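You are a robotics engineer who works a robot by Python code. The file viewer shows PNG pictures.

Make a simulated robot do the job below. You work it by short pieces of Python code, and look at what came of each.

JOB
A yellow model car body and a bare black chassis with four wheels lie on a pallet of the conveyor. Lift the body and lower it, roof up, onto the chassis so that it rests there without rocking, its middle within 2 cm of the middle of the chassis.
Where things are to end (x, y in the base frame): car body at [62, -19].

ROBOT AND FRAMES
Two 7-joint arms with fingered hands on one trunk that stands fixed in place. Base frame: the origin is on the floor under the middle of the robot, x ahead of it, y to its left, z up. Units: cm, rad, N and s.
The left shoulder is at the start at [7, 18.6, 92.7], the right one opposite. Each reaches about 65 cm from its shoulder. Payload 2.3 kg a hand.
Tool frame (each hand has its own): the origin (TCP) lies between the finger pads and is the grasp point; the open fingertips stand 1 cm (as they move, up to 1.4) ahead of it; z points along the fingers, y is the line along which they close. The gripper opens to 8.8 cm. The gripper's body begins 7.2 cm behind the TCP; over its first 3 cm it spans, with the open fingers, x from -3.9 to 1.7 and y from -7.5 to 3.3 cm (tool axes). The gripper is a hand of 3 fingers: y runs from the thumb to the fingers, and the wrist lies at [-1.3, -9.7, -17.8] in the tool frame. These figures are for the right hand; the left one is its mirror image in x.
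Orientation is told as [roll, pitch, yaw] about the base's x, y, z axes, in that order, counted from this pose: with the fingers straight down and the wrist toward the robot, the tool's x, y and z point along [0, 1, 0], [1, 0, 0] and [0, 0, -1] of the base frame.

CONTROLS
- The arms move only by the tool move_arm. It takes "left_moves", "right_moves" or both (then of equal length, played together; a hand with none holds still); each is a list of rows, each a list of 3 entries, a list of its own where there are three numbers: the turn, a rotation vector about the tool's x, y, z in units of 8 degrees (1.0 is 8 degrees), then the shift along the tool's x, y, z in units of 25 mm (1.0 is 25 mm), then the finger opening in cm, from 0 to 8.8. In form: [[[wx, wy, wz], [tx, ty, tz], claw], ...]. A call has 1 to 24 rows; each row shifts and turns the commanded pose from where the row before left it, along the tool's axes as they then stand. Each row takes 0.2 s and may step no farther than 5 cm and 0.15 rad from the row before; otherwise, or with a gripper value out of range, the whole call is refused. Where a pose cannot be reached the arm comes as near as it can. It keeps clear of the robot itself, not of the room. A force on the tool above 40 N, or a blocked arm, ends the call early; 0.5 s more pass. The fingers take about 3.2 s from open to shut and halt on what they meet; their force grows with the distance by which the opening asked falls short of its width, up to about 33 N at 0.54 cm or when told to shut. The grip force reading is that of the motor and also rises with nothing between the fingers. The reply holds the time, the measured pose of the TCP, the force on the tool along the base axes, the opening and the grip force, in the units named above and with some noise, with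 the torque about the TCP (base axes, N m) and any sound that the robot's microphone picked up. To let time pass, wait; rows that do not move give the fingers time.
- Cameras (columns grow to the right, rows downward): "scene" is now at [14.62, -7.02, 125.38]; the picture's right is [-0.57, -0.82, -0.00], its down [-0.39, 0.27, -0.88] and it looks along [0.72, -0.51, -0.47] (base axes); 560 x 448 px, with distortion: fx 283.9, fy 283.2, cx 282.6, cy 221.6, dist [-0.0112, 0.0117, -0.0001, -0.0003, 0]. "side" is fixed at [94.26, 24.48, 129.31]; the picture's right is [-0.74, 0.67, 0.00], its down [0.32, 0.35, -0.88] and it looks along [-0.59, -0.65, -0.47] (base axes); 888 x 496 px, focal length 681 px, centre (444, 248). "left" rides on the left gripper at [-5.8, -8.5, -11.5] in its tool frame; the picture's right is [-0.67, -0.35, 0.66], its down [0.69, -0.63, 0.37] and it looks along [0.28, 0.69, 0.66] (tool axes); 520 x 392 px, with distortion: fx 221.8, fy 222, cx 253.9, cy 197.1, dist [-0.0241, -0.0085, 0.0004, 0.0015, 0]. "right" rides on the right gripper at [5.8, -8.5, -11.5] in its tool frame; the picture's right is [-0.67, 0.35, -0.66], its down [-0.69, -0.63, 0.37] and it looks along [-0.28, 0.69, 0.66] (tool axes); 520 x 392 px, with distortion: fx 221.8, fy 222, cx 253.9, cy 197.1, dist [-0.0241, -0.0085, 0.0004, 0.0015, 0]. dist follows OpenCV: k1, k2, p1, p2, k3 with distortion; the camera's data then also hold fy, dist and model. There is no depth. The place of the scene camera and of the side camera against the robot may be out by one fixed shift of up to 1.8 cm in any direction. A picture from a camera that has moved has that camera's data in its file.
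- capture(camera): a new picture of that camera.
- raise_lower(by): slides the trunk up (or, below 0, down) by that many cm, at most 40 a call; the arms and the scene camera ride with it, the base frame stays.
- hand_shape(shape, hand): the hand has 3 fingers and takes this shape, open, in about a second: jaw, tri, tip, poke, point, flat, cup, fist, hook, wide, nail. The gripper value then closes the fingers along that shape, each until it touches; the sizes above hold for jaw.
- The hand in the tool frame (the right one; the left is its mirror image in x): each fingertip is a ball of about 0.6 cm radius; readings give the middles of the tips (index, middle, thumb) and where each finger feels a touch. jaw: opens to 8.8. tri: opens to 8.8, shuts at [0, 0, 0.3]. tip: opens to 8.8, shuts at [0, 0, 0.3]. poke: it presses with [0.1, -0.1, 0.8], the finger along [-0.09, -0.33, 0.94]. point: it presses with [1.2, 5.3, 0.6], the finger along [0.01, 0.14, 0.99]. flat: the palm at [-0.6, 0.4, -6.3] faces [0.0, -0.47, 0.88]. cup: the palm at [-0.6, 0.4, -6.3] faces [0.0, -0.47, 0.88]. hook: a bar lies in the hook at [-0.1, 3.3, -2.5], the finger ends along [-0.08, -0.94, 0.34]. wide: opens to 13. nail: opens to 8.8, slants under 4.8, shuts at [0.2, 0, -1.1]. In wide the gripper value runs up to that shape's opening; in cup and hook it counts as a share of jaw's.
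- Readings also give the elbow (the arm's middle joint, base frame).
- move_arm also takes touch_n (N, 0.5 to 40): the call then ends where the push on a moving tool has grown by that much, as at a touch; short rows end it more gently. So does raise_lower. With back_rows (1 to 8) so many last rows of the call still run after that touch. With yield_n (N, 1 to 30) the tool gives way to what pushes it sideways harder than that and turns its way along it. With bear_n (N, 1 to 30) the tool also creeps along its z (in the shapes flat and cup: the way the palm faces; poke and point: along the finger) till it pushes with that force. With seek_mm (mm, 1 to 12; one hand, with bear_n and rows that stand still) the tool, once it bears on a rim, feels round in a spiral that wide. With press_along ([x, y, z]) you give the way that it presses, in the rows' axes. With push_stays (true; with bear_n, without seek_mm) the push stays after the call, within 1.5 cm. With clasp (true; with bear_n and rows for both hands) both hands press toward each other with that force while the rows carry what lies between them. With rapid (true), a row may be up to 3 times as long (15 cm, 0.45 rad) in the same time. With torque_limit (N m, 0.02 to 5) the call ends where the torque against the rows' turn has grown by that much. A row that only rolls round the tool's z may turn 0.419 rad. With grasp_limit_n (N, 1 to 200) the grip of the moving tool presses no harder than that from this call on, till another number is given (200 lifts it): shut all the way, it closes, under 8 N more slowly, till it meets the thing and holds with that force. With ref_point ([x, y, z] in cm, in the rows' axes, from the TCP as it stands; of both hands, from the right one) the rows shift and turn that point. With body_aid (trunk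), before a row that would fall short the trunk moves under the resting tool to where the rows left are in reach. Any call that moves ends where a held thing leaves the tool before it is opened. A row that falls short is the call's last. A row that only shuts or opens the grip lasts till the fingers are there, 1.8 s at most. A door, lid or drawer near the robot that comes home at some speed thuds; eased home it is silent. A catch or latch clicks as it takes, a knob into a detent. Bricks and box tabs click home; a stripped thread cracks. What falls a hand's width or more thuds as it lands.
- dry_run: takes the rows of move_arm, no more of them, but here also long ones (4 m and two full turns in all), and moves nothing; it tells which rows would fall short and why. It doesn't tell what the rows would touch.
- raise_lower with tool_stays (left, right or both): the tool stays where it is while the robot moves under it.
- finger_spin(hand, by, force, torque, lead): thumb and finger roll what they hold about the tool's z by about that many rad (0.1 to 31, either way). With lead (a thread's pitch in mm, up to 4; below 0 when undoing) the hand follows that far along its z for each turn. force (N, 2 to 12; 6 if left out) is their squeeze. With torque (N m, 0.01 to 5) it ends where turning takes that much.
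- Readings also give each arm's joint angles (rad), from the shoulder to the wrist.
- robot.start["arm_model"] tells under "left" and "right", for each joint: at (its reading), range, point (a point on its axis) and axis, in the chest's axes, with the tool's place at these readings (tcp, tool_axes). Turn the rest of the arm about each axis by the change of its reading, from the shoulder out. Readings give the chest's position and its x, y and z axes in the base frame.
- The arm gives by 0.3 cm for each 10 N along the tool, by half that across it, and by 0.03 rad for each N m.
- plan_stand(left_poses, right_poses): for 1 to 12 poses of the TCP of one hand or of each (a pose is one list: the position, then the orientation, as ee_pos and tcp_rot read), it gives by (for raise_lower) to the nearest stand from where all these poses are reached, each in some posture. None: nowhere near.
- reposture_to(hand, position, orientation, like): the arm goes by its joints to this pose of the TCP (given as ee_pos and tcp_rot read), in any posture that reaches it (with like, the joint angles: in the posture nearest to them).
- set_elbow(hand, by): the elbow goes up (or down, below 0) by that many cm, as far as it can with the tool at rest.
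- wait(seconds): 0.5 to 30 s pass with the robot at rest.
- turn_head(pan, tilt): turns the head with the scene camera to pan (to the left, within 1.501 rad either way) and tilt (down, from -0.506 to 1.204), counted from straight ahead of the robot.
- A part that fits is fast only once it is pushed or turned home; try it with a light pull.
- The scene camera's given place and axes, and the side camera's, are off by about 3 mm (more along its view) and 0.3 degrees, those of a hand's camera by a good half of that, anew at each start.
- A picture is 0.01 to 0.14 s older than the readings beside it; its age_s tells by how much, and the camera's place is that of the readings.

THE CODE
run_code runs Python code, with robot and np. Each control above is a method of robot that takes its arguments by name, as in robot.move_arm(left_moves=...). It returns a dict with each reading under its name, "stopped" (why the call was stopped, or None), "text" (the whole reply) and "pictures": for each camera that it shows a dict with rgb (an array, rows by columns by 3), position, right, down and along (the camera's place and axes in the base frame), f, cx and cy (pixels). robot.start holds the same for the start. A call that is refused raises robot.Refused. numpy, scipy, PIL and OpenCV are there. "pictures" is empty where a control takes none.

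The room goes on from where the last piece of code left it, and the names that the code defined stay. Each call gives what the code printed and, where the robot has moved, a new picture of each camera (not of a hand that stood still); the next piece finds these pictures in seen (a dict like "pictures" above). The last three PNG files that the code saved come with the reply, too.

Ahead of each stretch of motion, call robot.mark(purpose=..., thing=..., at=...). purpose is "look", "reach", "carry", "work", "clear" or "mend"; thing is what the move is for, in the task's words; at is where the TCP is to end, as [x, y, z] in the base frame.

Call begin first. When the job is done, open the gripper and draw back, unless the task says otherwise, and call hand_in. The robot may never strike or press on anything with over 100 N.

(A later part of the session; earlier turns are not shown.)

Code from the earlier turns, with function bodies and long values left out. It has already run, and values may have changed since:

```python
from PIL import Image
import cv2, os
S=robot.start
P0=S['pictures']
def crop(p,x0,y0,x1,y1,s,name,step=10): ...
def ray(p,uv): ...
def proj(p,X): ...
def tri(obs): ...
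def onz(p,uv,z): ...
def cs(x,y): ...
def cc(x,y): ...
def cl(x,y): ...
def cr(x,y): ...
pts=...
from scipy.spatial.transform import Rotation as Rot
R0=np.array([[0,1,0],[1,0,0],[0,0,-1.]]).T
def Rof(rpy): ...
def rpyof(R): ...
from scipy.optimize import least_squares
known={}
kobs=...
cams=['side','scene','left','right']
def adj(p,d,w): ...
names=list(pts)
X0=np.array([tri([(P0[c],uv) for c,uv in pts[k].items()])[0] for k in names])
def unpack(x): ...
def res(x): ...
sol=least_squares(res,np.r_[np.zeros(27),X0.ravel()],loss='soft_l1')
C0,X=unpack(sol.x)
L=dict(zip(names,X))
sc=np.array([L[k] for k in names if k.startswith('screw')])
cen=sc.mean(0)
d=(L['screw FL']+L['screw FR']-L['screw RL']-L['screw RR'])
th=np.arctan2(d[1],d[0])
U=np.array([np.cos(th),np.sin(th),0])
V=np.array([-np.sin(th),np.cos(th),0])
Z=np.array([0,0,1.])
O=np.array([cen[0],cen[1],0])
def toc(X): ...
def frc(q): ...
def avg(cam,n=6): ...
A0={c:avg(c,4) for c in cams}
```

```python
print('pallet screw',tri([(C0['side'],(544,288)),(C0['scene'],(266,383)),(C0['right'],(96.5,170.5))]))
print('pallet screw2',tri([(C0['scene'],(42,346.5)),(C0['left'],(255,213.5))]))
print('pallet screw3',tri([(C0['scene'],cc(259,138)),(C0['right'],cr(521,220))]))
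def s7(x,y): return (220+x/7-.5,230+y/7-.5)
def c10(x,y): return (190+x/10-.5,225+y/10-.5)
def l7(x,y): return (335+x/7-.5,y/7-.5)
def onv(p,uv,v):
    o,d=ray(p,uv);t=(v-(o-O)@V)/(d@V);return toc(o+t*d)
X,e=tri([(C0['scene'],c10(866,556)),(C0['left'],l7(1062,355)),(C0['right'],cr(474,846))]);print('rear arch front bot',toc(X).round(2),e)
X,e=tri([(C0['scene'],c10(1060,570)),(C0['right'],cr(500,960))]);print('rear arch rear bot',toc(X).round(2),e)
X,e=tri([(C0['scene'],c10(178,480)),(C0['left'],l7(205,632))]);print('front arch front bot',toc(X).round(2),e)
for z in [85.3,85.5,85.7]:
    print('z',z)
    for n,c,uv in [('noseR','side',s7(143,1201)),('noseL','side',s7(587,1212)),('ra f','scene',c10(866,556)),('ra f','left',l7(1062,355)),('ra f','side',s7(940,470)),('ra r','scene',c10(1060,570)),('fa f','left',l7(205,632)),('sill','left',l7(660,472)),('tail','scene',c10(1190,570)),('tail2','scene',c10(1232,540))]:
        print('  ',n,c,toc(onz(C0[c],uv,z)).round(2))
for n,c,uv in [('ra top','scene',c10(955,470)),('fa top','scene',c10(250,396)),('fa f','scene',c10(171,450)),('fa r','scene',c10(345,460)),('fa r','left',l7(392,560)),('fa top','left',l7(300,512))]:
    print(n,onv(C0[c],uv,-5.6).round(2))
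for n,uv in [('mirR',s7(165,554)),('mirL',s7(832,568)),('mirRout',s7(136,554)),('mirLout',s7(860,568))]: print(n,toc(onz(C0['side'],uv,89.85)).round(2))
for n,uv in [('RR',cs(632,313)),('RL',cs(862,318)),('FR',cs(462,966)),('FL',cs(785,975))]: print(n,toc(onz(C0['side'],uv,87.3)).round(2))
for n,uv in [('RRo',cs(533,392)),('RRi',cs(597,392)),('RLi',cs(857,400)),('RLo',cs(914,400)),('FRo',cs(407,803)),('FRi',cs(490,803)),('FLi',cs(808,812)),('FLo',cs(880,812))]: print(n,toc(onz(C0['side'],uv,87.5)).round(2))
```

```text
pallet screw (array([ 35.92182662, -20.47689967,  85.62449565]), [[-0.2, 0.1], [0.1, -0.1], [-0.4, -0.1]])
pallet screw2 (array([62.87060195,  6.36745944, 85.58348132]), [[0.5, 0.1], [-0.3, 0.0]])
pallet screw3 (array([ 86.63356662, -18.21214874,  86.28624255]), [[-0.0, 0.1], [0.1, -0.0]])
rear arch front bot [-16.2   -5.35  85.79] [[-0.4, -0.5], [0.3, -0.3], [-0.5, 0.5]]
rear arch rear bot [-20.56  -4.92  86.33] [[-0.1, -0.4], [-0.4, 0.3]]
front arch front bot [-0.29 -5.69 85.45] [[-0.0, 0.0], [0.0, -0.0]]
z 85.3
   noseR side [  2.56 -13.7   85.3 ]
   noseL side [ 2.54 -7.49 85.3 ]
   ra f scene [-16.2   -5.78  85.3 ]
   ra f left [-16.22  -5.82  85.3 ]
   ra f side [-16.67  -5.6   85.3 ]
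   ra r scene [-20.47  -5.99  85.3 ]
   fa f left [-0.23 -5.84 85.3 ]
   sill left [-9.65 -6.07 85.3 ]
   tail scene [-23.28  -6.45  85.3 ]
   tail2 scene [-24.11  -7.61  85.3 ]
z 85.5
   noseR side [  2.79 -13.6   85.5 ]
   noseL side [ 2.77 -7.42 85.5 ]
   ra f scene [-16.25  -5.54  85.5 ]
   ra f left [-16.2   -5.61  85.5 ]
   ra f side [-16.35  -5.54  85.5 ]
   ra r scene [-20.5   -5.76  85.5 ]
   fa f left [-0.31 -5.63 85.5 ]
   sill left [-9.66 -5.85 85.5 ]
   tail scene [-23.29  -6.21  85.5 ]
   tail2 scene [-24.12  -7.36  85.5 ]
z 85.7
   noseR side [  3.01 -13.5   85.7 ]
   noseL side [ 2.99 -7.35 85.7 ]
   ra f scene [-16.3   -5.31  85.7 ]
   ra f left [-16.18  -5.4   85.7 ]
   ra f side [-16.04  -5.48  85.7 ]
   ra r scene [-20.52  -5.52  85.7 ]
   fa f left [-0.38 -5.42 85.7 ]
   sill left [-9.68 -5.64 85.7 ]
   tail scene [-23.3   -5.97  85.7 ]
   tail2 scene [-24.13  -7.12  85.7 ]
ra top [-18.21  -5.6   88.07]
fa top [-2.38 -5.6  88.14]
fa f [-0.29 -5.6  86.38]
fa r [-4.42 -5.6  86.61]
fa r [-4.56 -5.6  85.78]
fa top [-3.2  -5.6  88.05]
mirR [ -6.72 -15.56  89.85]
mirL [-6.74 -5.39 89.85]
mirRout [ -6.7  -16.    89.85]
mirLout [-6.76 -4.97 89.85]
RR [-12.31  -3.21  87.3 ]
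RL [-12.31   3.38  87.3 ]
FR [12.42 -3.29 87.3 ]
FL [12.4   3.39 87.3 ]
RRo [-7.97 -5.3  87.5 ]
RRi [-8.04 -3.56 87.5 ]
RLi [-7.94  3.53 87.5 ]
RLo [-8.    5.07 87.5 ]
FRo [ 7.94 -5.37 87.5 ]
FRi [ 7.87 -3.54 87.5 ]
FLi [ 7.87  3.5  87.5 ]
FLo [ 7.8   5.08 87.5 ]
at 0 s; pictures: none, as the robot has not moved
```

```python
crop(A0['side'],440,0,620,130,6,'a.png')
crop(A0['side'],610,0,810,240,4,'b.png')
crop(A0['right'],180,140,520,392,3,'c.png',step=20)
def Rg(a,b,dyaw=0):
    # a: lean of the wrist to the car's rear, b: lean of the wrist to the car's left
    Uh=Rot.from_rotvec(Z*np.radians(dyaw)).apply(U);Vh=np.cross(Z,Uh)
    R=np.array([Uh,-Vh,-Z]).T
    R=Rot.from_rotvec(-Vh*np.radians(a)).as_matrix()@R
    R=R@Rot.from_rotvec([-np.radians(b),0,0]).as_matrix()
    return R
sh=np.array([6.86,-18.5])
for a in [0,15,20,25,30,35,40]:
  for b in [0,4,8,12]:
    R=Rg(a,b);p1=frc([-11.4,-10.4,88.2]);p2=frc([-1,0,90.0])
    w=p1+R@np.array([-1.3,-9.7,-17.8])
    r=robot.plan_stand(right_poses=[list(p1)+list(rpyof(R)),list(p1+[0,0,5.5])+list(rpyof(R)),list(p2)+list(rpyof(R))])
    print(a,b,toc(w).round(1),round(np.linalg.norm(w[:2]-sh),1),r['text'][:150].replace('\n',' | '))
```

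```text
0 0 [-12.7  -0.7 106. ] 47.6 by: None
0 4 [-12.7   0.5 105.3] 46.6 by: None
0 8 [-12.7   1.7 104.5] 45.6 by: None
0 12 [-12.7   2.8 103.6] 44.7 by: None
15 0 [-17.3  -0.7 105.1] 45.4 by: None
15 4 [-17.1   0.5 104.4] 44.4 by: None
15 8 [-16.9   1.7 103.6] 43.5 by: None
15 12 [-16.6   2.8 102.7] 42.6 by: None
20 0 [-18.7  -0.7 104.5] 44.7 by: None
20 4 [-18.5   0.5 103.8] 43.7 by: None
20 8 [-18.2   1.7 103.1] 42.8 by: None
20 12 [-17.9   2.8 102.2] 42.0 by: None
25 0 [-20.1  -0.7 103.8] 44.1 by: None
25 4 [-19.8   0.5 103.1] 43.2 by: None
25 8 [-19.5   1.7 102.4] 42.2 by: None
25 12 [-19.1   2.8 101.6] 41.4 by: 10.0
30 0 [-21.4  -0.7 103. ] 43.6 by: None
30 4 [-21.1   0.5 102.3] 42.6 by: None
30 8 [-20.7   1.7 101.6] 41.7 by: 10.0
30 12 [-20.2   2.8 100.9] 40.9 by: 10.0
35 0 [-22.7  -0.7 102. ] 43.1 by: None
35 4 [-22.3   0.5 101.4] 42.2 by: None
35 8 [-21.8   1.7 100.8] 41.3 by: 10.0
35 12 [-21.3   2.8 100.1] 40.5 by: 10.0
40 0 [-23.8  -0.7 101. ] 42.7 by: None
40 4 [-23.4   0.5 100.4] 41.8 by: 10.0
40 8 [-22.9   1.7  99.8] 40.9 by: 10.0
40 12 [-22.3   2.8  99.2] 40.1 by: 10.0
at 0 s; pictures: scene, side, a.png, b.png, c.png
```

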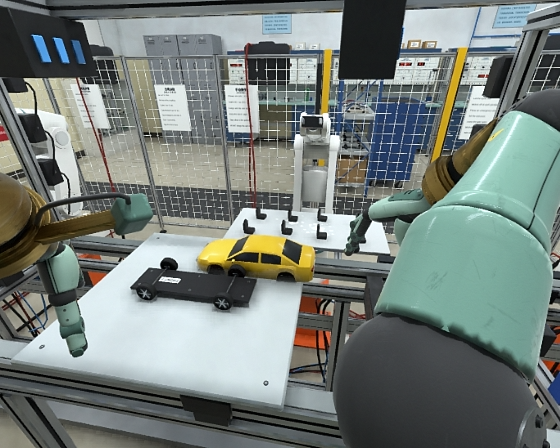

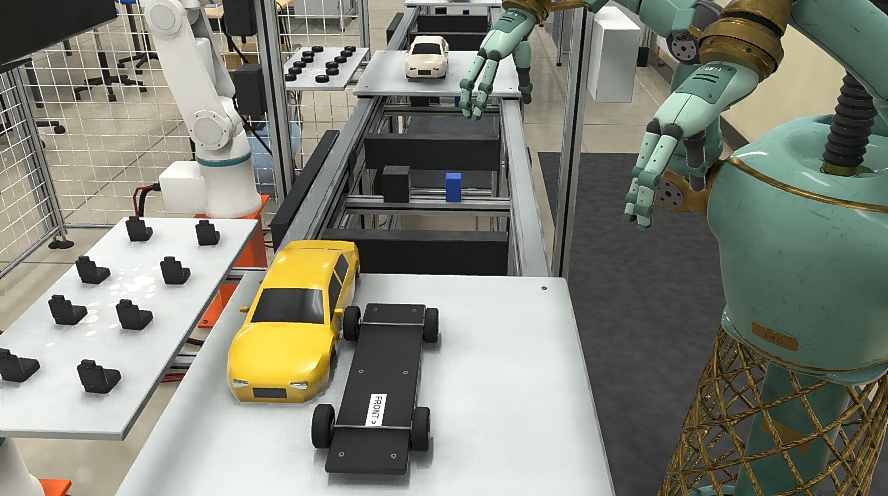

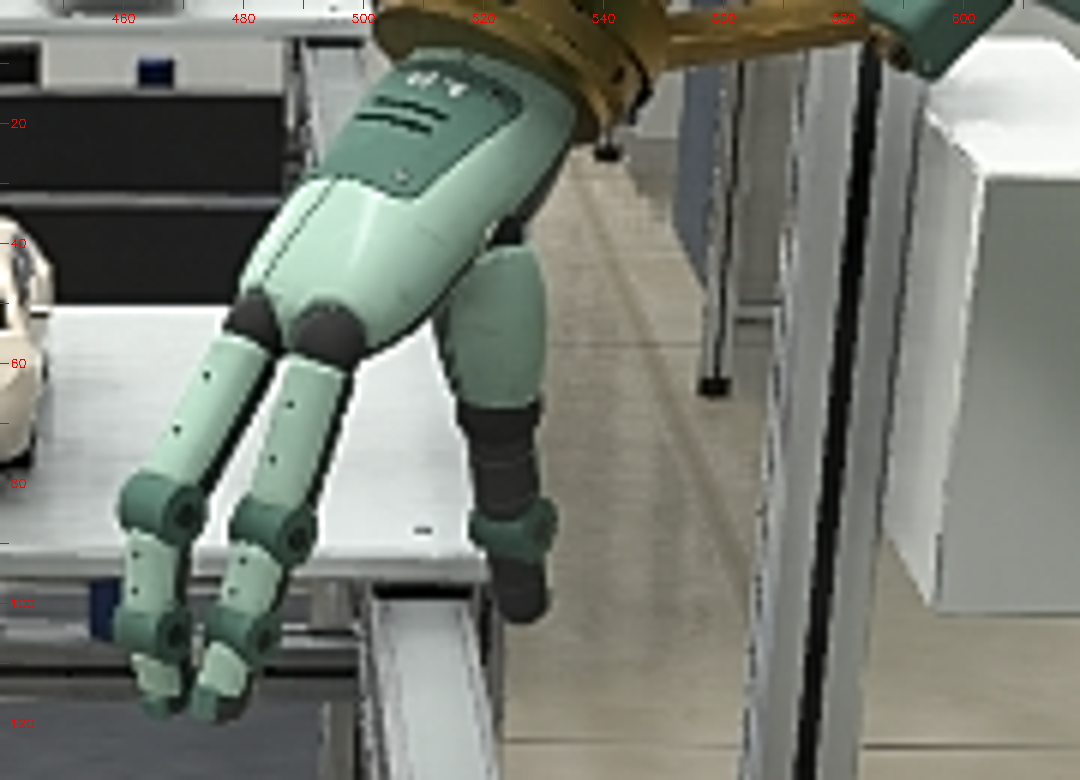

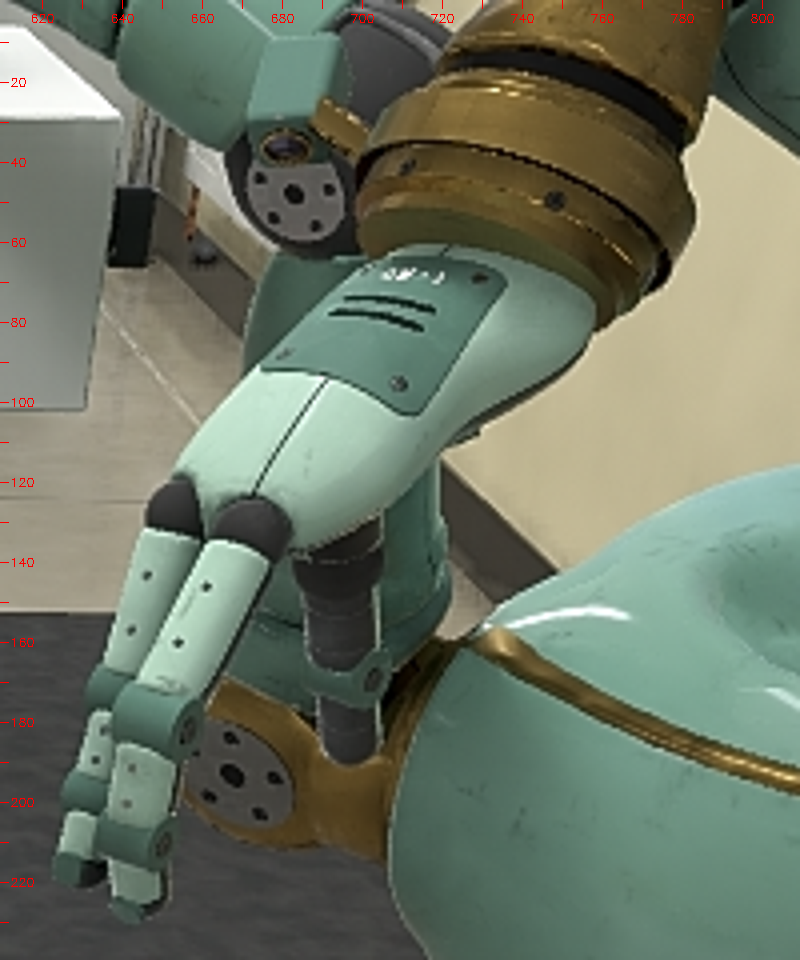

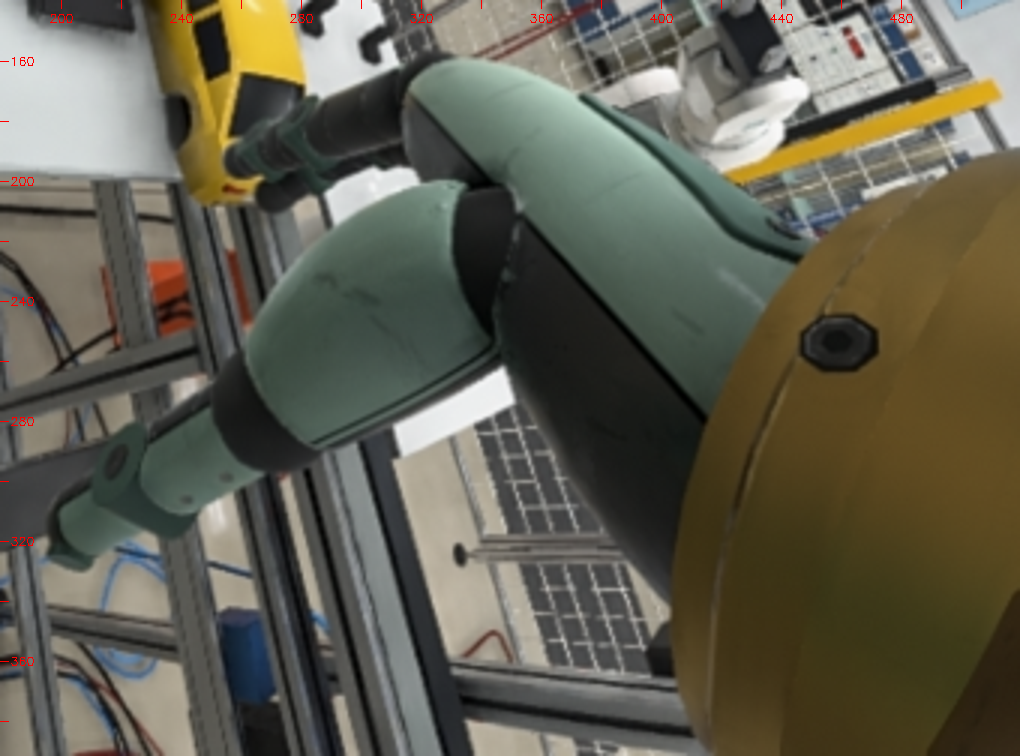

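```python
AM=S['arm_model']
def fk(h,q,chest=None):
    m=AM[h];T=np.eye(4);js=[]
    for i in range(7):
        p=np.array(m['point'][i]);a=np.array(m['axis'][i]);a=a/np.linalg.norm(a)
        js.append(T[:3,:3]@p+T[:3,3])
        R=Rot.from_rotvec(a*(q[i]-m['at'][i])).as_matrix();M=np.eye(4);M[:3,:3]=R;M[:3,3]=p-R@p;T=T@M
    pos=T[:3,:3]@np.array(m['tcp'])+T[:3,3];R=T[:3,:3]@np.array(m['tool_axes']).T
    cp,ca=chest if chest is not None else (np.array(S['chest position']),np.array(S['chest axes']).T)
    return cp+ca@pos,ca@R,np.array([cp+ca@j for j in js])
q0=np.array(S['right_joint angles']);p,R,js=fk('right',q0);print(p,rpyof(R));print(js.round(1))
for e in [0.035,0.1,0.2,0.3,0.4,0.5,0.6,0.8]:
    q=q0.copy();q[3]=e;_,_,j=fk('right',q);print(e,np.linalg.norm(j[5]-j[1]).round(2))
print('wrist in tool',R.T@(js[5]-p))
# finger joints
pr=np.array(S['right_ee_pos']);Rr=Rof(S['right_tcp_rot'])
def s6(x,y): return (440+x/6-.5,y/6-.5)
def r3(x,y): return (180+x/3-.5,140+y/3-.5)
for n,a,b in [('idx MCP',s6(328,340),r3(432,85)),('idx PIP',s6(272,530),r3(300,135)),('idx DIP',s6(240,630),r3(258,150)),('th IP',s6(513,525),r3(148,485)),('th MCP',s6(500,405),r3(272,410)),('th CMC',s6(492,255),r3(490,255))]:
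    X,e=tri([(C0['side'],a),(C0['right'],b)]);print(n,(Rr.T@(X-pr)).round(2),e)
def rows_to(pa,Ra,pb,Rb,g):
    return [[(Rot.from_matrix(Ra.T@Rb).as_rotvec()/np.radians(8)).tolist(),(Ra.T@(pb-pa)/2.5).tolist(),g]]
for a,b in [(20,4),(25,4),(30,8)]:
    print(a,b,robot.dry_run(right_moves=rows_to(pr,Rr,frc([-11.4,-10.4,88.2]),Rg(a,b),8.8))['text'])
```

```text
[ 29.15383849 -33.47753958 104.46535526] [-0.00544029 -0.00779859  0.00360874]
[[  6.9 -13.1  92.7]
 [  6.9 -18.5  92.7]
 [  9.3 -17.   98.9]
 [ 15.1 -15.6 114. ]
 [ 17.  -21.2 118. ]
 [ 19.3 -34.7 122.2]
 [ 22.7 -34.7 117.8]]
0.035 44.08
0.1 44.18
0.2 44.24
0.3 44.2
0.4 44.04
0.5 43.78
0.6 43.4
0.8 42.33
wrist in tool [ -1.2757769   -9.68661602 -17.78478967]
idx MCP [ 0.9   2.35 -6.63] [[0.3, 0.8], [1.7, -0.2]]
idx PIP [ 0.76  3.55 -2.88] [[1.0, 1.3], [2.8, -0.1]]
idx DIP [ 0.65  4.32 -0.96] [[0.9, 1.1], [2.1, -0.0]]
th IP [ 0.07 -4.58 -1.52] [[0.0, 0.0], [-0.0, 0.0]]
th MCP [ 0.28 -3.71 -4.3 ] [[0.1, 0.1], [0.3, 0.0]]
th CMC [ 0.82 -2.47 -7.83] [[-0.4, -1.0], [-4.0, 0.3]]
20 4 right hand would fall short: row 1 (row 1: joint 7 at its end (1 is at the shoulder); short by 5.4 cm and 0.122 rad; the last pose is in reach with the trunk moved by 5.0 cm; with body_aid the robot looks for a place from which the rows are in reach)
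right fingertips at the last pose, as now bent (base frame): [[64.8, -37.7, 88.5], [64.0, -38.7, 87.9], [57.6, -30.9, 87.7]]
25 4 right hand would fall short: row 1 (row 1: joint 7 at its end (1 is at the shoulder); short by 4.5 cm and 0.122 rad; another posture of the arm reaches the last pose; with body_aid the robot looks for a place from which the rows are in reach)
right fingertips at the last pose, as now bent (base frame): [[64.8, -37.7, 88.5], [64.0, -38.6, 87.8], [57.6, -30.9, 87.7]]
30 8 right hand would fall short: row 1 (row 1: joint 7 at its end (1 is at the shoulder); short by 2.5 cm and 0.07 rad; another posture of the arm reaches the last pose; with body_aid the robot looks for a place from which the rows are in reach)
right fingertips at the last pose, as now bent (base frame): [[64.6, -37.8, 88.8], [63.9, -38.7, 88.0], [57.8, -30.7, 87.5]]
at 0 s; pictures: scene, side
```

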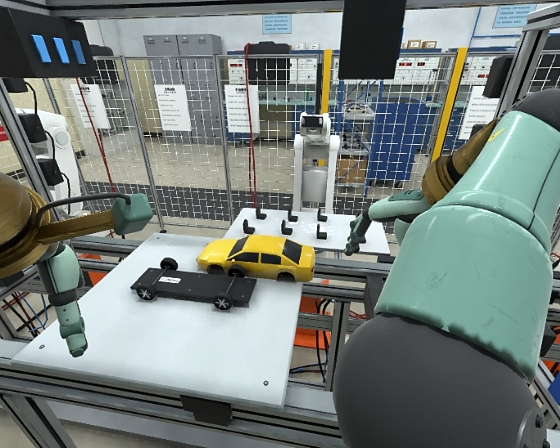

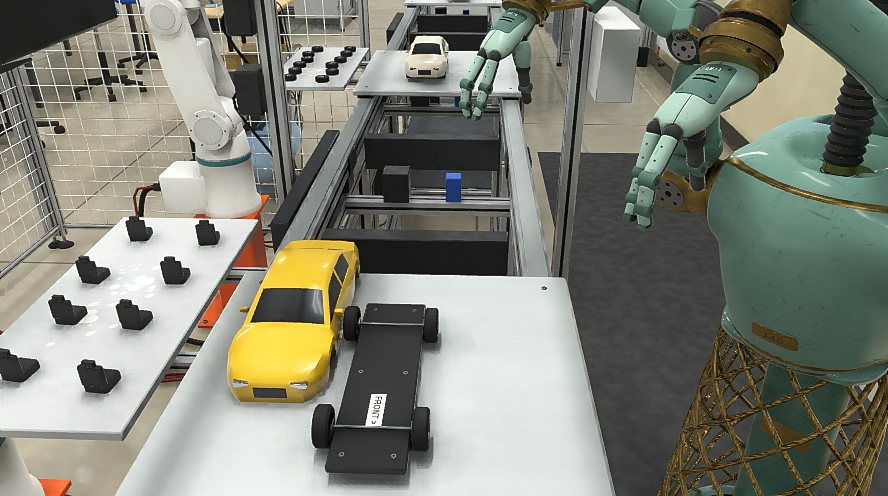

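```python
pl=np.array(S['left_ee_pos']);Rl=Rof(S['left_tcp_rot'])
def ontx(p,uv,P,R,x):
    o,d=ray(p,uv);o=R.T@(o-P);d=R.T@d;return o+d*(x-o[0])/d[0]
a8=lambda x,y:(440+x/8-.5,60+y/8-.5)
b8=lambda x,y:(600+x/8-.5,150+y/8-.5)
b4=lambda x,y:(610+x/4-.5,y/4-.5)
for n,uv,x in [('iMCP',s6(328,338),1.1),('iPIP',a8(363,228),.8),('iDIP',a8(322,365),.63),('itip',(476.3,115),.53),('mMCP',s6(256,322),-1.35),('mPIP',a8(217,197),-1.15),('mDIP',a8(205,362),-1.05),('mtip',(466.5,114.3),-.98)]:
    print(n,ontx(C0['side'],uv,pr,Rr,x).round(2))
for n,uv,x in [('mMCP',b4(252,532),1.35),('mPIP',b8(395,243),1.1),('mDIP',b8(350,482),.95),('mtip',(643.7,222),.85),('thIP',b8(775,150),-.1),('thMCP',b4(338,560),-.3)]:
    print('L',n,ontx(C0['side'],uv,pl,Rl,x).round(2))
# rectified view of the body's left side and roof from each camera
def rect(p,img,fn,ur,wr,s=40):
    uu,ww=np.meshgrid(np.arange(ur[0],ur[1],np.sign(ur[1]-ur[0])/s),np.arange(wr[0],wr[1],np.sign(wr[1]-wr[0])/s))
    uv=proj(p,fn(uu.ravel(),ww.ravel())).reshape(*uu.shape,2).astype(np.float32)
    a=cv2.remap(img,uv[...,0],uv[...,1],cv2.INTER_CUBIC).copy()
    for u in range(int(np.ceil(min(ur))),int(max(ur))+1):
        X=int(abs(u-ur[0])*s);cv2.line(a,(X,0),(X,8),(255,0,0),1)
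        if u%2==0: cv2.putText(a,str(u),(X-12,22),0,.4,(255,0,0),1)
    for w in range(int(np.ceil(min(wr))),int(max(wr))+1):
        Y=int(abs(w-wr[0])*s);cv2.line(a,(0,Y),(8,Y),(255,0,0),1);cv2.putText(a,str(w),(10,Y+4),0,.4,(255,0,0),1)
    return a
ims=[rect(C0[c],A0[c]['rgb'],lambda u,w:frc(np.c_[u,np.full_like(u,-5.7),w]),(5,-26),(93,84)) for c in ['scene','left','right']]
Image.fromarray(np.vstack(ims)).save('a.png')
crop(A0['right'],210,85,290,215,8,'b.png')
```

```text
iMCP [ 1.1   2.62 -6.83]
iPIP [ 0.8   3.77 -3.07]
iDIP [ 0.63  4.42 -1.02]
itip [0.53 4.88 0.15]
mMCP [-1.35  2.18 -6.68]
mPIP [-1.15  4.99 -3.39]
mDIP [-1.05  5.3  -0.88]
mtip [-0.98  5.1   0.36]
L mMCP [ 1.35  3.45 -7.02]
L mPIP [ 1.1   5.5  -3.54]
L mDIP [ 0.95  5.41 -0.86]
L mtip [0.85 4.86 0.47]
L thIP [-0.1  -4.68 -1.41]
L thMCP [-0.3  -3.64 -4.33]
at 0 s; pictures: a.png, b.png
```

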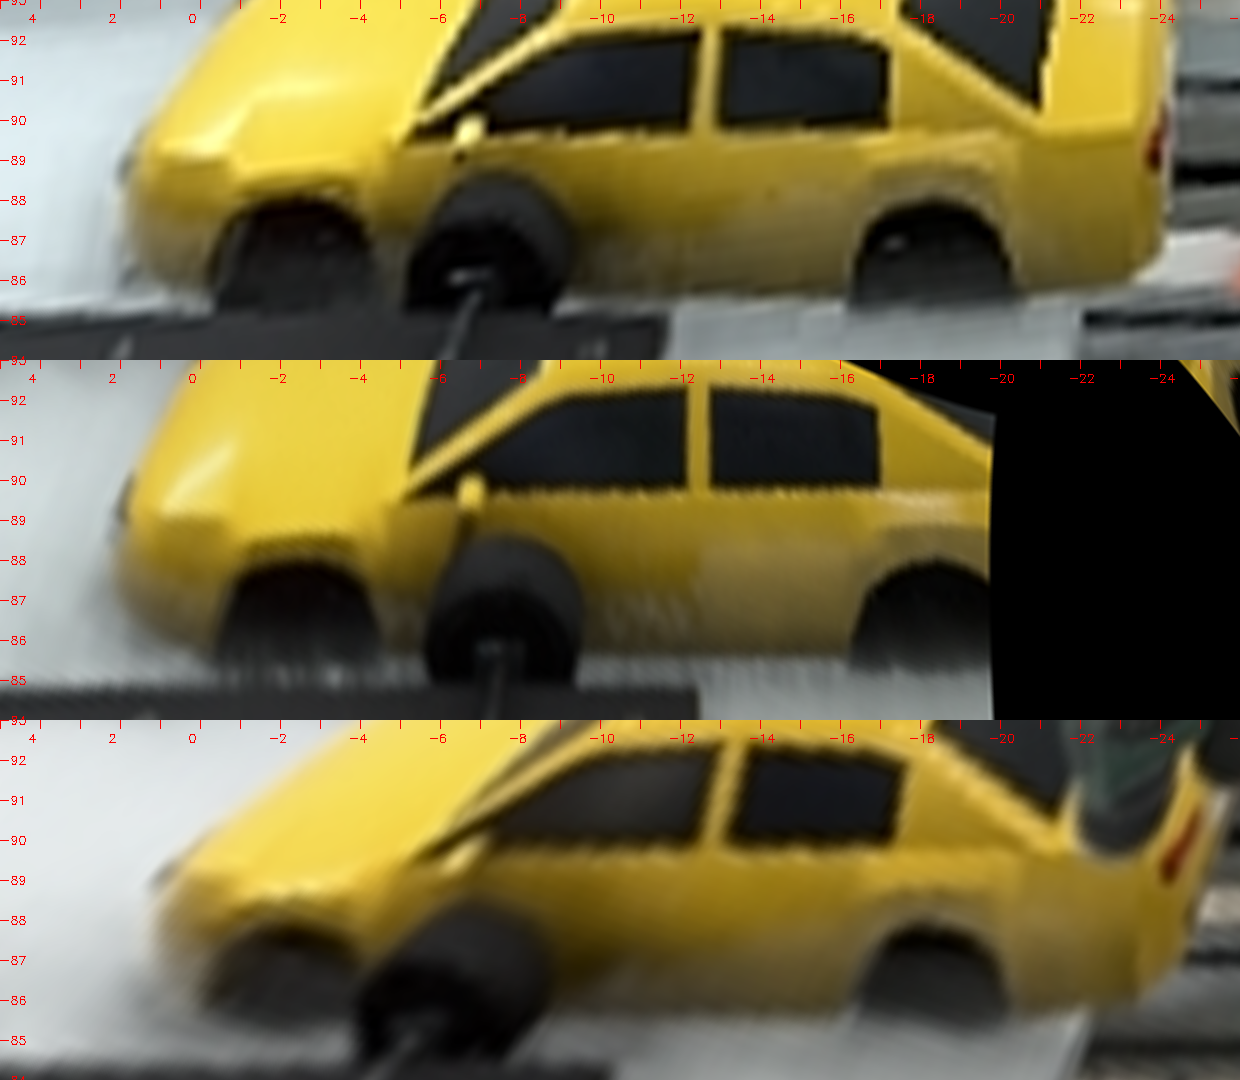

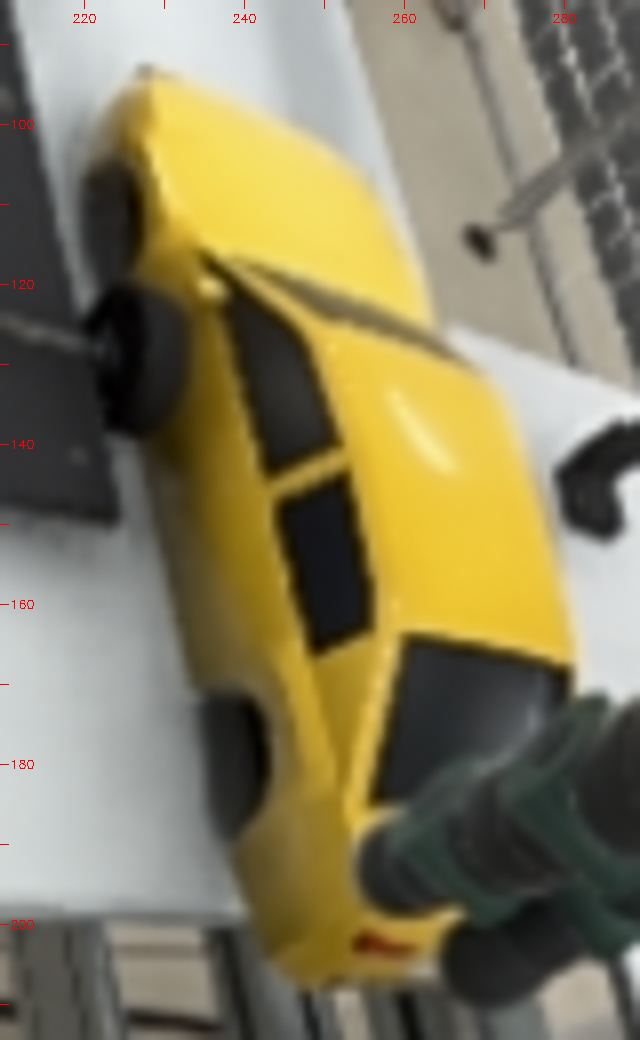

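```python
rng_=np.array(AM['right']['range'])
# correction so that fk matches the reading
p_,R_,_=fk('right',q0);Rc=Rr@R_.T;tc=pr-Rc@p_
def FK(q,dz=0):
    p,R,js=fk('right',q);return Rc@p+tc+[0,0,dz],Rc@R,js@Rc.T+tc+[0,0,dz]
def ik(p,R,qi,dz,w=0.02):
    def f(q):
        a,b,_=FK(q,dz);return np.r_[a-p,20*Rot.from_matrix(b@R.T).as_rotvec(),w*(q-qi)]
    s=least_squares(f,np.clip(qi,rng_[:,0]+1e-3,rng_[:,1]-1e-3),bounds=(rng_[:,0],rng_[:,1]),max_nfev=80);return s.x,np.linalg.norm(s.fun[:6])
rs=np.random.RandomState(0)
for nm,pp,RR in [('start',pr,Rr),('pick',frc([-11.2,-10.4,88.9]),Rg(25,8)),('place',frc([-0.8,0,90.7]),Rg(25,8))]:
    out=[]
    for i in range(30):
        q,e=ik(pp,RR,rs.uniform(rng_[:,0],rng_[:,1]),12)
        if e<0.1: out.append(np.r_[q,FK(q,12)[2][3]])
    out=np.array(out);out=out[np.argsort(out[:,2])]
    print(nm);np.set_printoptions(suppress=True,linewidth=150);print(out.round(2))
crop(A0['scene'],0,0,560,448,2,'a.png',step=20)
crop(A0['right'],0,0,520,392,2,'b.png',step=20)
crop(A0['left'],0,0,520,392,2,'c.png',step=20)
```

```text
start
[[ -0.14   1.52  -2.04   2.04  -1.46  -1.86   0.44   8.78 -42.31 105.63]
 [  2.06  -0.22  -2.02   2.04  -1.61   2.01   1.34  27.41 -16.57 116.3 ]
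 [ -0.46   1.53  -1.73   2.04  -1.45  -1.85   0.44   8.52 -42.31 105.81]
 [ -0.77   1.53  -1.43   2.04  -1.44  -1.83   0.44   8.3  -42.31 105.97]
 [  2.76  -0.29  -1.34   2.04   1.13  -1.3   -1.63  16.75 -15.03 125.58]
 [  2.97   1.62   1.14   2.04   1.68   1.86  -2.7    8.75 -42.31 105.65]
 [  2.9    1.62   1.2    2.04  -1.46  -1.86   0.44   8.7  -42.31 105.68]
 [  2.87   1.61   1.23   2.04  -1.46  -1.86   0.44   8.67 -42.31 105.7 ]
 [  2.71   1.61   1.38   2.04   1.69   1.85  -2.7    8.55 -42.31 105.79]
 [  2.57   1.61   1.52   2.04   1.69   1.84  -2.7    8.45 -42.31 105.86]
 [  2.38   1.61   1.7    2.04   1.7    1.83  -2.7    8.32 -42.31 105.96]
 [  2.24   1.61   1.84   2.04  -1.44  -1.83   0.44   8.21 -42.31 106.04]
 [  1.48   1.65   2.57   2.04  -1.41  -1.77   0.43   7.28 -42.27 106.76]]
pick
[[  1.72  -0.1   -1.15   0.93  -1.39   0.56   3.    30.5  -19.18 107.25]
 [  1.72  -0.1   -1.15   0.93  -1.39   0.56   3.    30.5  -19.18 107.25]
 [  1.72  -0.1   -1.14   0.93  -1.4    0.56   3.    30.5  -19.19 107.27]
 [  1.96   0.13  -0.44   0.93  -2.36   0.22  -3.    29.36 -23.4  111.26]
 [  1.98   0.2   -0.28   0.93  -2.86   0.18  -2.64  28.97 -24.66 111.62]
 [  1.98   0.2   -0.28   0.93  -2.86   0.18  -2.64  28.97 -24.66 111.62]
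 [  2.     0.31  -0.05   0.93  -0.6   -0.2    1.15  28.36 -26.61 111.72]
 [  1.97   0.51   0.39   0.93   1.73   0.39  -1.58  27.27 -29.89 110.56]
 [  1.9    0.61   0.67   0.93   1.48   0.51  -1.57  26.73 -31.41 109.22]
 [  1.85   0.66   0.82   0.93  -1.76  -0.57   1.56  26.5  -32.01 108.42]
 [  1.69   0.73   1.22   0.93   1.14   0.72  -1.66  26.07 -33.04 106.08]
 [  1.56   0.75   1.51   0.93   1.     0.81  -1.74  25.91 -33.29 104.36]
 [  1.51   0.75   1.62   0.93  -2.2   -0.84   1.38  25.88 -33.28 103.74]
 [  1.49   0.75   1.68   0.93  -2.22  -0.86   1.36  25.87 -33.26 103.38]
 [  1.42   0.74   1.84   0.93   0.84   0.9   -1.83  25.87 -33.12 102.42]]
place
[[  2.05  -0.36  -0.51   1.15  -2.7    0.22  -2.27  27.99 -12.51 113.11]
 [  2.12  -0.19  -0.2    1.15  -0.66  -0.25   1.72  28.17 -15.59 114.54]
 [  2.13  -0.14  -0.12   1.15  -0.89  -0.28   1.87  28.22 -16.53 114.75]
 [  2.13  -0.13  -0.09   1.15   2.2    0.29  -1.24  28.24 -16.78 114.79]
 [  2.1    0.13   0.33   1.15   1.59   0.56  -1.03  28.51 -21.63 114.26]
 [  2.09   0.14   0.35   1.15   1.58   0.57  -1.03  28.52 -21.8  114.2 ]
 [  2.08   0.16   0.39   1.15  -1.6   -0.6    2.11  28.55 -22.27 114.  ]
 [  2.08   0.17   0.4    1.15  -1.61  -0.6    2.11  28.56 -22.38 113.95]
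 [  2.04   0.24   0.54   1.15   1.41   0.69  -1.04  28.63 -23.7  113.21]
 [  1.99   0.31   0.69   1.15   1.3    0.78  -1.07  28.7  -24.98 112.19]
 [  1.92   0.38   0.88   1.15   1.17   0.88  -1.12  28.77 -26.26 110.73]
 [  1.74   0.47   1.27   1.15   0.94   1.06  -1.24  28.86 -27.79 107.5 ]
 [  1.73   0.47   1.27   1.15   0.94   1.06  -1.24  28.86 -27.8  107.48]
 [  1.68   0.48   1.38   1.15   0.88   1.1   -1.28  28.87 -28.01 106.51]
 [  1.64   0.49   1.46   1.15  -2.31  -1.13   1.83  28.88 -28.1  105.81]
 [  1.47   0.48   1.78   1.15   0.64   1.24  -1.44  28.87 -27.95 103.01]
 [  1.45   0.48   1.81   1.15   0.62   1.25  -1.45  28.86 -27.9  102.74]
 [  1.44   0.48   1.83   1.15   0.61   1.26  -1.46  28.86 -27.85 102.53]
 [  1.43   0.47   1.85   1.15   0.6    1.26  -1.47  28.86 -27.82 102.4 ]
 [  1.41   0.47   1.91   1.15  -2.58  -1.28   1.65  28.85 -27.68 101.91]]
at 0 s; pictures: a.png, b.png, c.png
```

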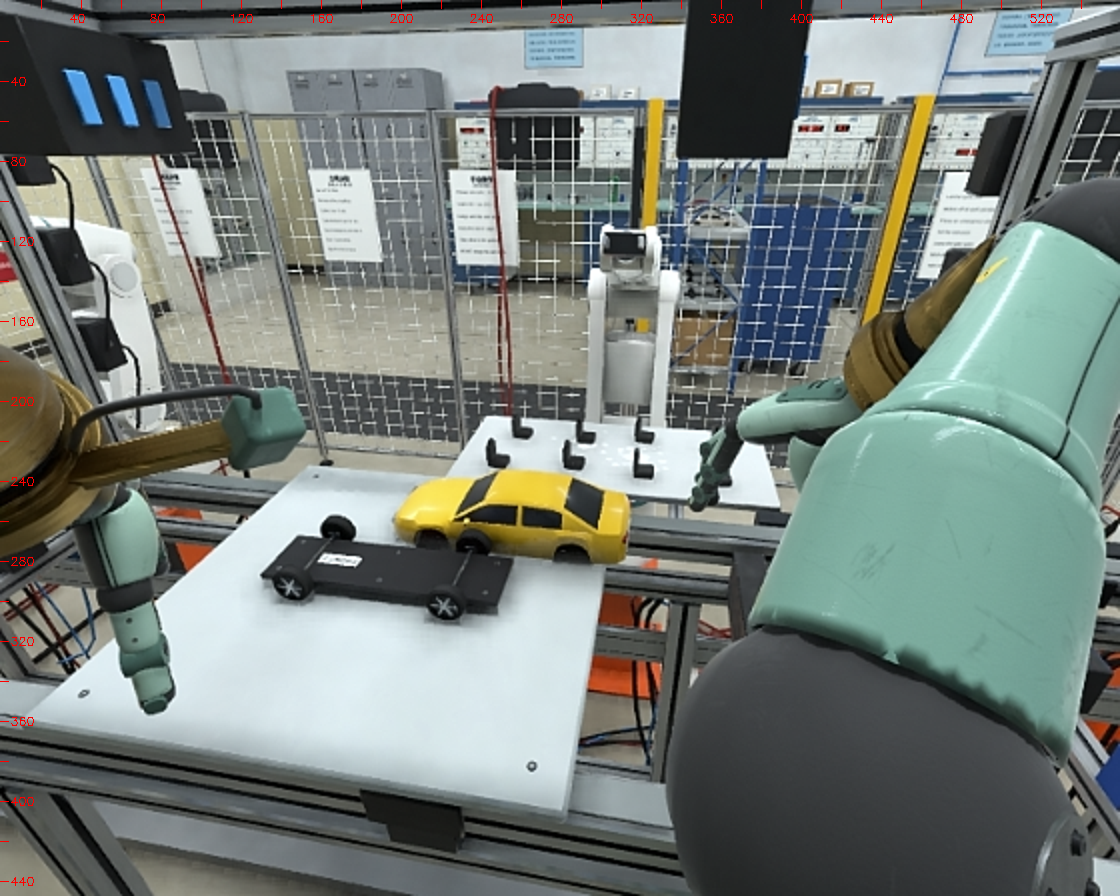

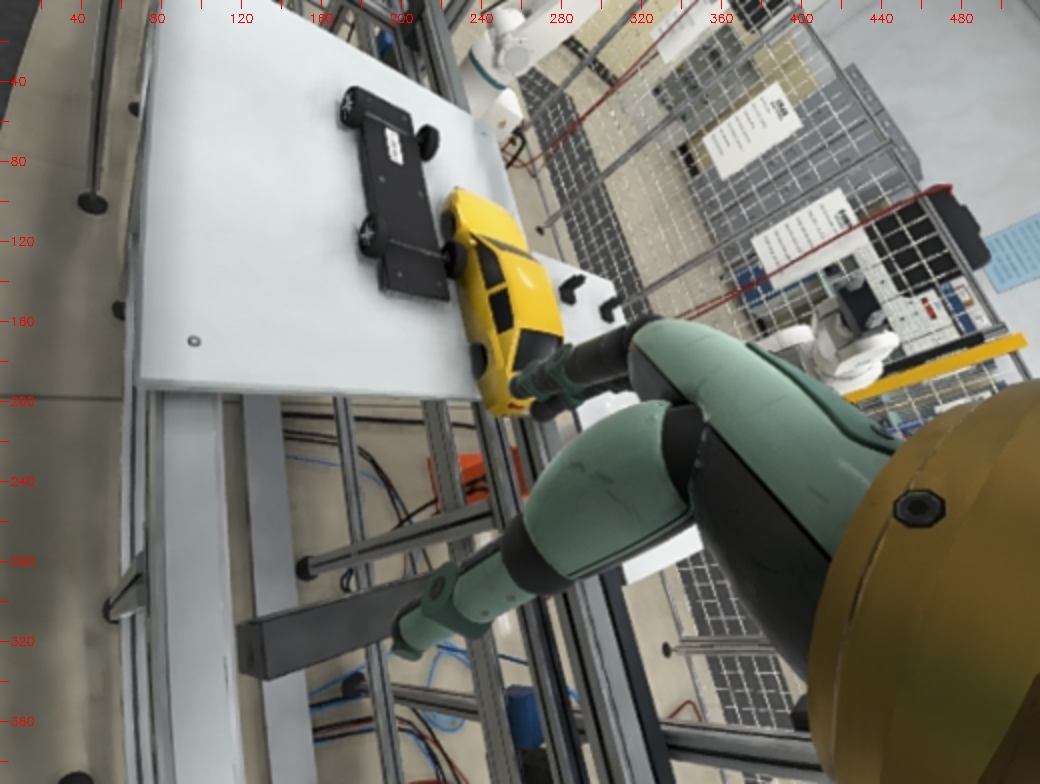

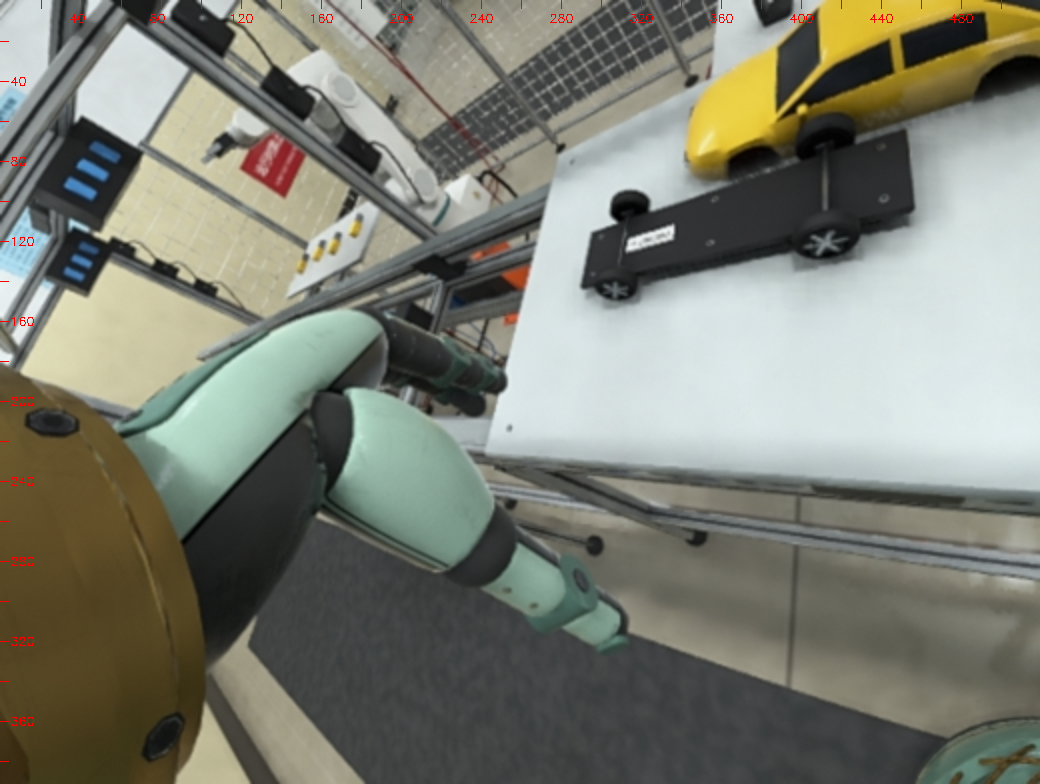

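```python
print('near front post foot',toc(onz(C0['right'],(46,101),1)).round(1))
for n,a,b in [('blue1',(82,97),(106,152)),('blue3',(158,104),(80,188)),('box low corner',(196,152),(97,232))]:
    X,e=tri([(C0['scene'],np.array(a)/2),(C0['left'],np.array(b)/2)]);print(n,X.round(1),toc(X).round(1),e)
for n,a,b in [('blue1',(82,97),(80,188)),('blue3',(158,104),(106,152)),('box low corner',(196,152),(142,150))]:
    X,e=tri([(C0['scene'],np.array(a)/2),(C0['left'],np.array(b)/2)]);print(n,X.round(1),toc(X).round(1),e)
for v in [-20,-25]: print('far bar',onv(C0['scene'],(280,13),v).round(1),'monitor',onv(C0['scene'],(365,79),v).round(1))
for v in [23,25,27]: print('near rear post',onv(C0['side'],(575,100),v).round(1))
print('head',toc(C0['scene']['position']).round(1))
ql=np.array(S['left_joint angles']);print(toc(fk('left',ql)[2]).round(1));print(toc(FK(q0)[2]).round(1))
qn,e=ik(frc([-11.2,-10.4,95]),Rg(25,8),np.array([1.85,.66,.82,.93,-1.76,-.57,1.56]),8);print(qn.round(2),e)
for t in np.linspace(0,1,11):
    p,R,j=FK(q0+(qn-q0)*t,8);print(round(t,1),toc(p).round(1),'wrist',toc(j[5]).round(1),'elbow',toc(j[3]).round(1),'cam',toc(p+R@[5.8,-8.5,-11.5]).round(1))
crop(A0['left'],0,0,130,200,5,'a.png')
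```

```text
near front post foot [60.  25.6  1. ]
blue1 [ 41.9  -6.6 122.6] [ -4.9  23.1 122.6] [[10.3, 75.4], [1520.5, 1049.3]]
blue3 [ 36.1  -8.4 122.1] [-10.4  25.9 122.1] [[10.6, 89.8], [118.0, 34.8]]
box low corner [ 34.6  -9.  121.4] [-11.9  26.6 121.4] [[9.1, 80.7], [459.2, 273.6]]
blue1 [ 40.2  -6.6 122.5] [ -6.3  24.3 122.5] [[12.1, 80.4], [24778.3, 15480.9]]
blue3 [ 36.8  -8.4 122.1] [ -9.9  25.5 122.1] [[9.6, 87.4], [-2535.6, -1934.0]]
box low corner [ 36.1  -8.9 121.4] [-10.8  25.6 121.4] [[4.2, 75.5], [-18.5, -54.4]]
far bar [-15.  -20.  135.3] monitor [-31.3 -20.  124.6]
far bar [-14.1 -25.  136. ] monitor [-31.8 -25.  124.5]
near rear post [-43.3  23.  102.3]
near rear post [-56.3  25.   98.6]
near rear post [-69.2  27.   94.9]
head [-25.7  42.2 126.2]
[[-15.6  62.   92.7]
 [-11.8  65.8  92.7]
 [-10.   61.8  98. ]
 [ -7.5  51.1 109.8]
 [ -6.5  46.2 114.9]
 [ -8.2  34.5 123. ]
 [ -5.8  32.1 118.7]]
[[-34.4  42.2  92.9]
 [-38.2  38.4  92.9]
 [-35.4  37.8  99.1]
 [-30.3  34.4 114.1]
 [-32.9  29.1 118.1]
 [-40.9  17.9 122.2]
 [-38.5  15.5 117.8]]
[ 2.03  0.63  0.95  0.82 -1.57 -0.81  1.24] 4.550429401016351e-05
0.0 [-33.1  11.9 112.4] wrist [-40.9  17.9 130.2] elbow [-30.3  34.4 122.1] cam [-35.   22.1 123.9]
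0.1 [-29.    5.7 108.8] wrist [-36.8  12.1 126.4] elbow [-30.1  31.6 121.3] cam [-31.8  16.4 119.5]
0.2 [-23.7   0.9 105.3] wrist [-32.6   8.  122. ] elbow [-30.   29.  120.2] cam [-27.9  12.2 114.9]
0.3 [-17.8  -2.4 102.3] wrist [-28.5   5.5 117.6] elbow [-29.9  26.7 118.8] cam [-23.5   9.4 110.5]
0.4 [-12.4  -4.5 100.3] wrist [-24.8   4.3 113.8] elbow [-30.   24.6 117.3] cam [-19.    7.7 107.1]
0.5 [-8.1 -6.  99.4] wrist [-21.6   3.9 110.8] elbow [-30.1  22.8 115.7] cam [-14.7   6.8 104.9]
0.6 [-5.5 -7.4 99.2] wrist [-19.1   4.  108.9] elbow [-30.5  21.2 114.1] cam [-11.2   6.1 104. ]
0.7 [-4.8 -8.9 99. ] wrist [-17.6   4.1 108. ] elbow [-31.   19.9 112.5] cam [ -8.9   5.1 104.2]
0.8 [ -5.9 -10.2  98.3] wrist [-17.    3.8 108. ] elbow [-31.8  18.7 110.9] cam [ -7.9   3.6 105. ]
0.9 [ -8.2 -10.8  96.9] wrist [-17.5   3.  108.5] elbow [-32.7  17.8 109.4] cam [ -8.4   1.7 105.9]
1.0 [-11.2 -10.4  95. ] wrist [-19.2   1.7 109.2] elbow [-33.9  17.  108.1] cam [-10.3  -0.4 106.7]
at 0 s; pictures: a.png
```

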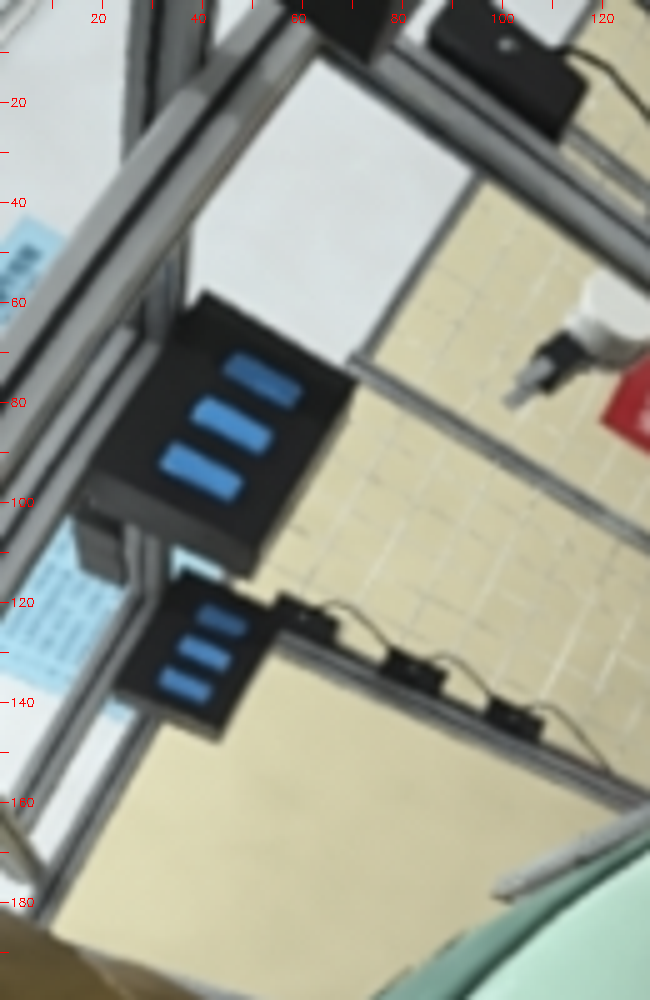

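```python
RG=Rg(25,8,-0.5)
pre=frc([-13.2,-10.4,95.0])
qn,e=ik(pre,RG,np.array([1.95,.66,.95,.93,-1.7,-.7,1.4]),7);print(qn.round(2),e)
for t in np.linspace(0,1,6):
    p,R,j=FK(q0+(qn-q0)*t,7);print(round(t,1),toc(p).round(1))
robot.mark(purpose='reach',thing='car body',at=pre.round(1).tolist())
r=robot.raise_lower(by=7);print(r['stopped'],r['right_ee_pos'],r['left_ee_pos'])
if not r['stopped']:
    r=robot.hand_shape(shape='wide',hand='right');print(r['right_fingertips'])
    r=robot.reposture_to(hand='right',position=pre.tolist(),orientation=rpyof(RG).tolist(),like=qn.tolist())
    print(r['text'])
    print(pre,rpyof(RG))
```

```text
[ 2.08  0.72  0.98  0.91 -1.63 -0.85  1.25] 1.3852698244038691e-05
0.0 [-33.1  11.9 111.4]
0.2 [-24.3   0.9 103.8]
0.4 [-13.6  -4.6  98.6]
0.6 [-7.1 -7.6 97.4]
0.8 [ -7.6 -10.2  97.1]
1.0 [-13.2 -10.4  95. ]
None [29.95, -34.3, 111.4] [42.25, -2.99, 112.39]
[[0.41, 7.03, -1.05], [-0.95, 7.0, -0.94], [-0.02, -7.1, -1.18]]
time: 6.6
left_ee_pos: [42.23, -3.02, 112.42]
left_tcp_rot: [-0.002, -0.005, 0.004]
left_ft_force: [-0.1, 0.6, -0.1]
left_ft_torque: [0.01, 0.01, -0.02]
left_finger_gap: 8.78
left_grip_force: 0.0
left_shape: jaw
left_fingertips: [[-0.43, 4.94, 0.14], [0.85, 5.09, 0.32], [0.06, -4.99, 0.15]]
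left_joint angles: [2.492, -0.175, 1.491, 0.593, 1.826, 1.71, -2.358]
left_elbow: [20.57, 12.47, 116.94]
right_ee_pos: [59.97, -36.02, 94.93]
right_tcp_rot: [0.44, -0.124, -0.851]
right_ft_force: [-0.5, 0.0, 0.4]
right_ft_torque: [0.03, 0.0, 0.02]
right_finger_gap: 12.89
right_grip_force: 0.1
right_shape: wide
right_fingertips: [[0.54, 7.07, -1.26], [-0.89, 7.04, -1.07], [-0.04, -7.12, -1.29]]
right_joint angles: [2.135, 0.703, 0.853, 0.946, -1.56, -0.813, 1.271]
right_elbow: [23.58, -31.78, 108.27]
trunk travel left (down, up): [-55.5, 28.5]
chest position: [0.84, -0.83, 99.94]
chest axes: [[1.0, 0.0002, -0.0088], [-0.0001, 1.0, 0.0082], [0.0088, -0.0082, 0.9999]]
head pan, tilt: [-0.613, 0.483]
[ 59.88051623 -36.06664951  95.        ] [ 0.44008988 -0.12647054 -0.85143931]
at 7 s; pictures: scene, right, left, side
```

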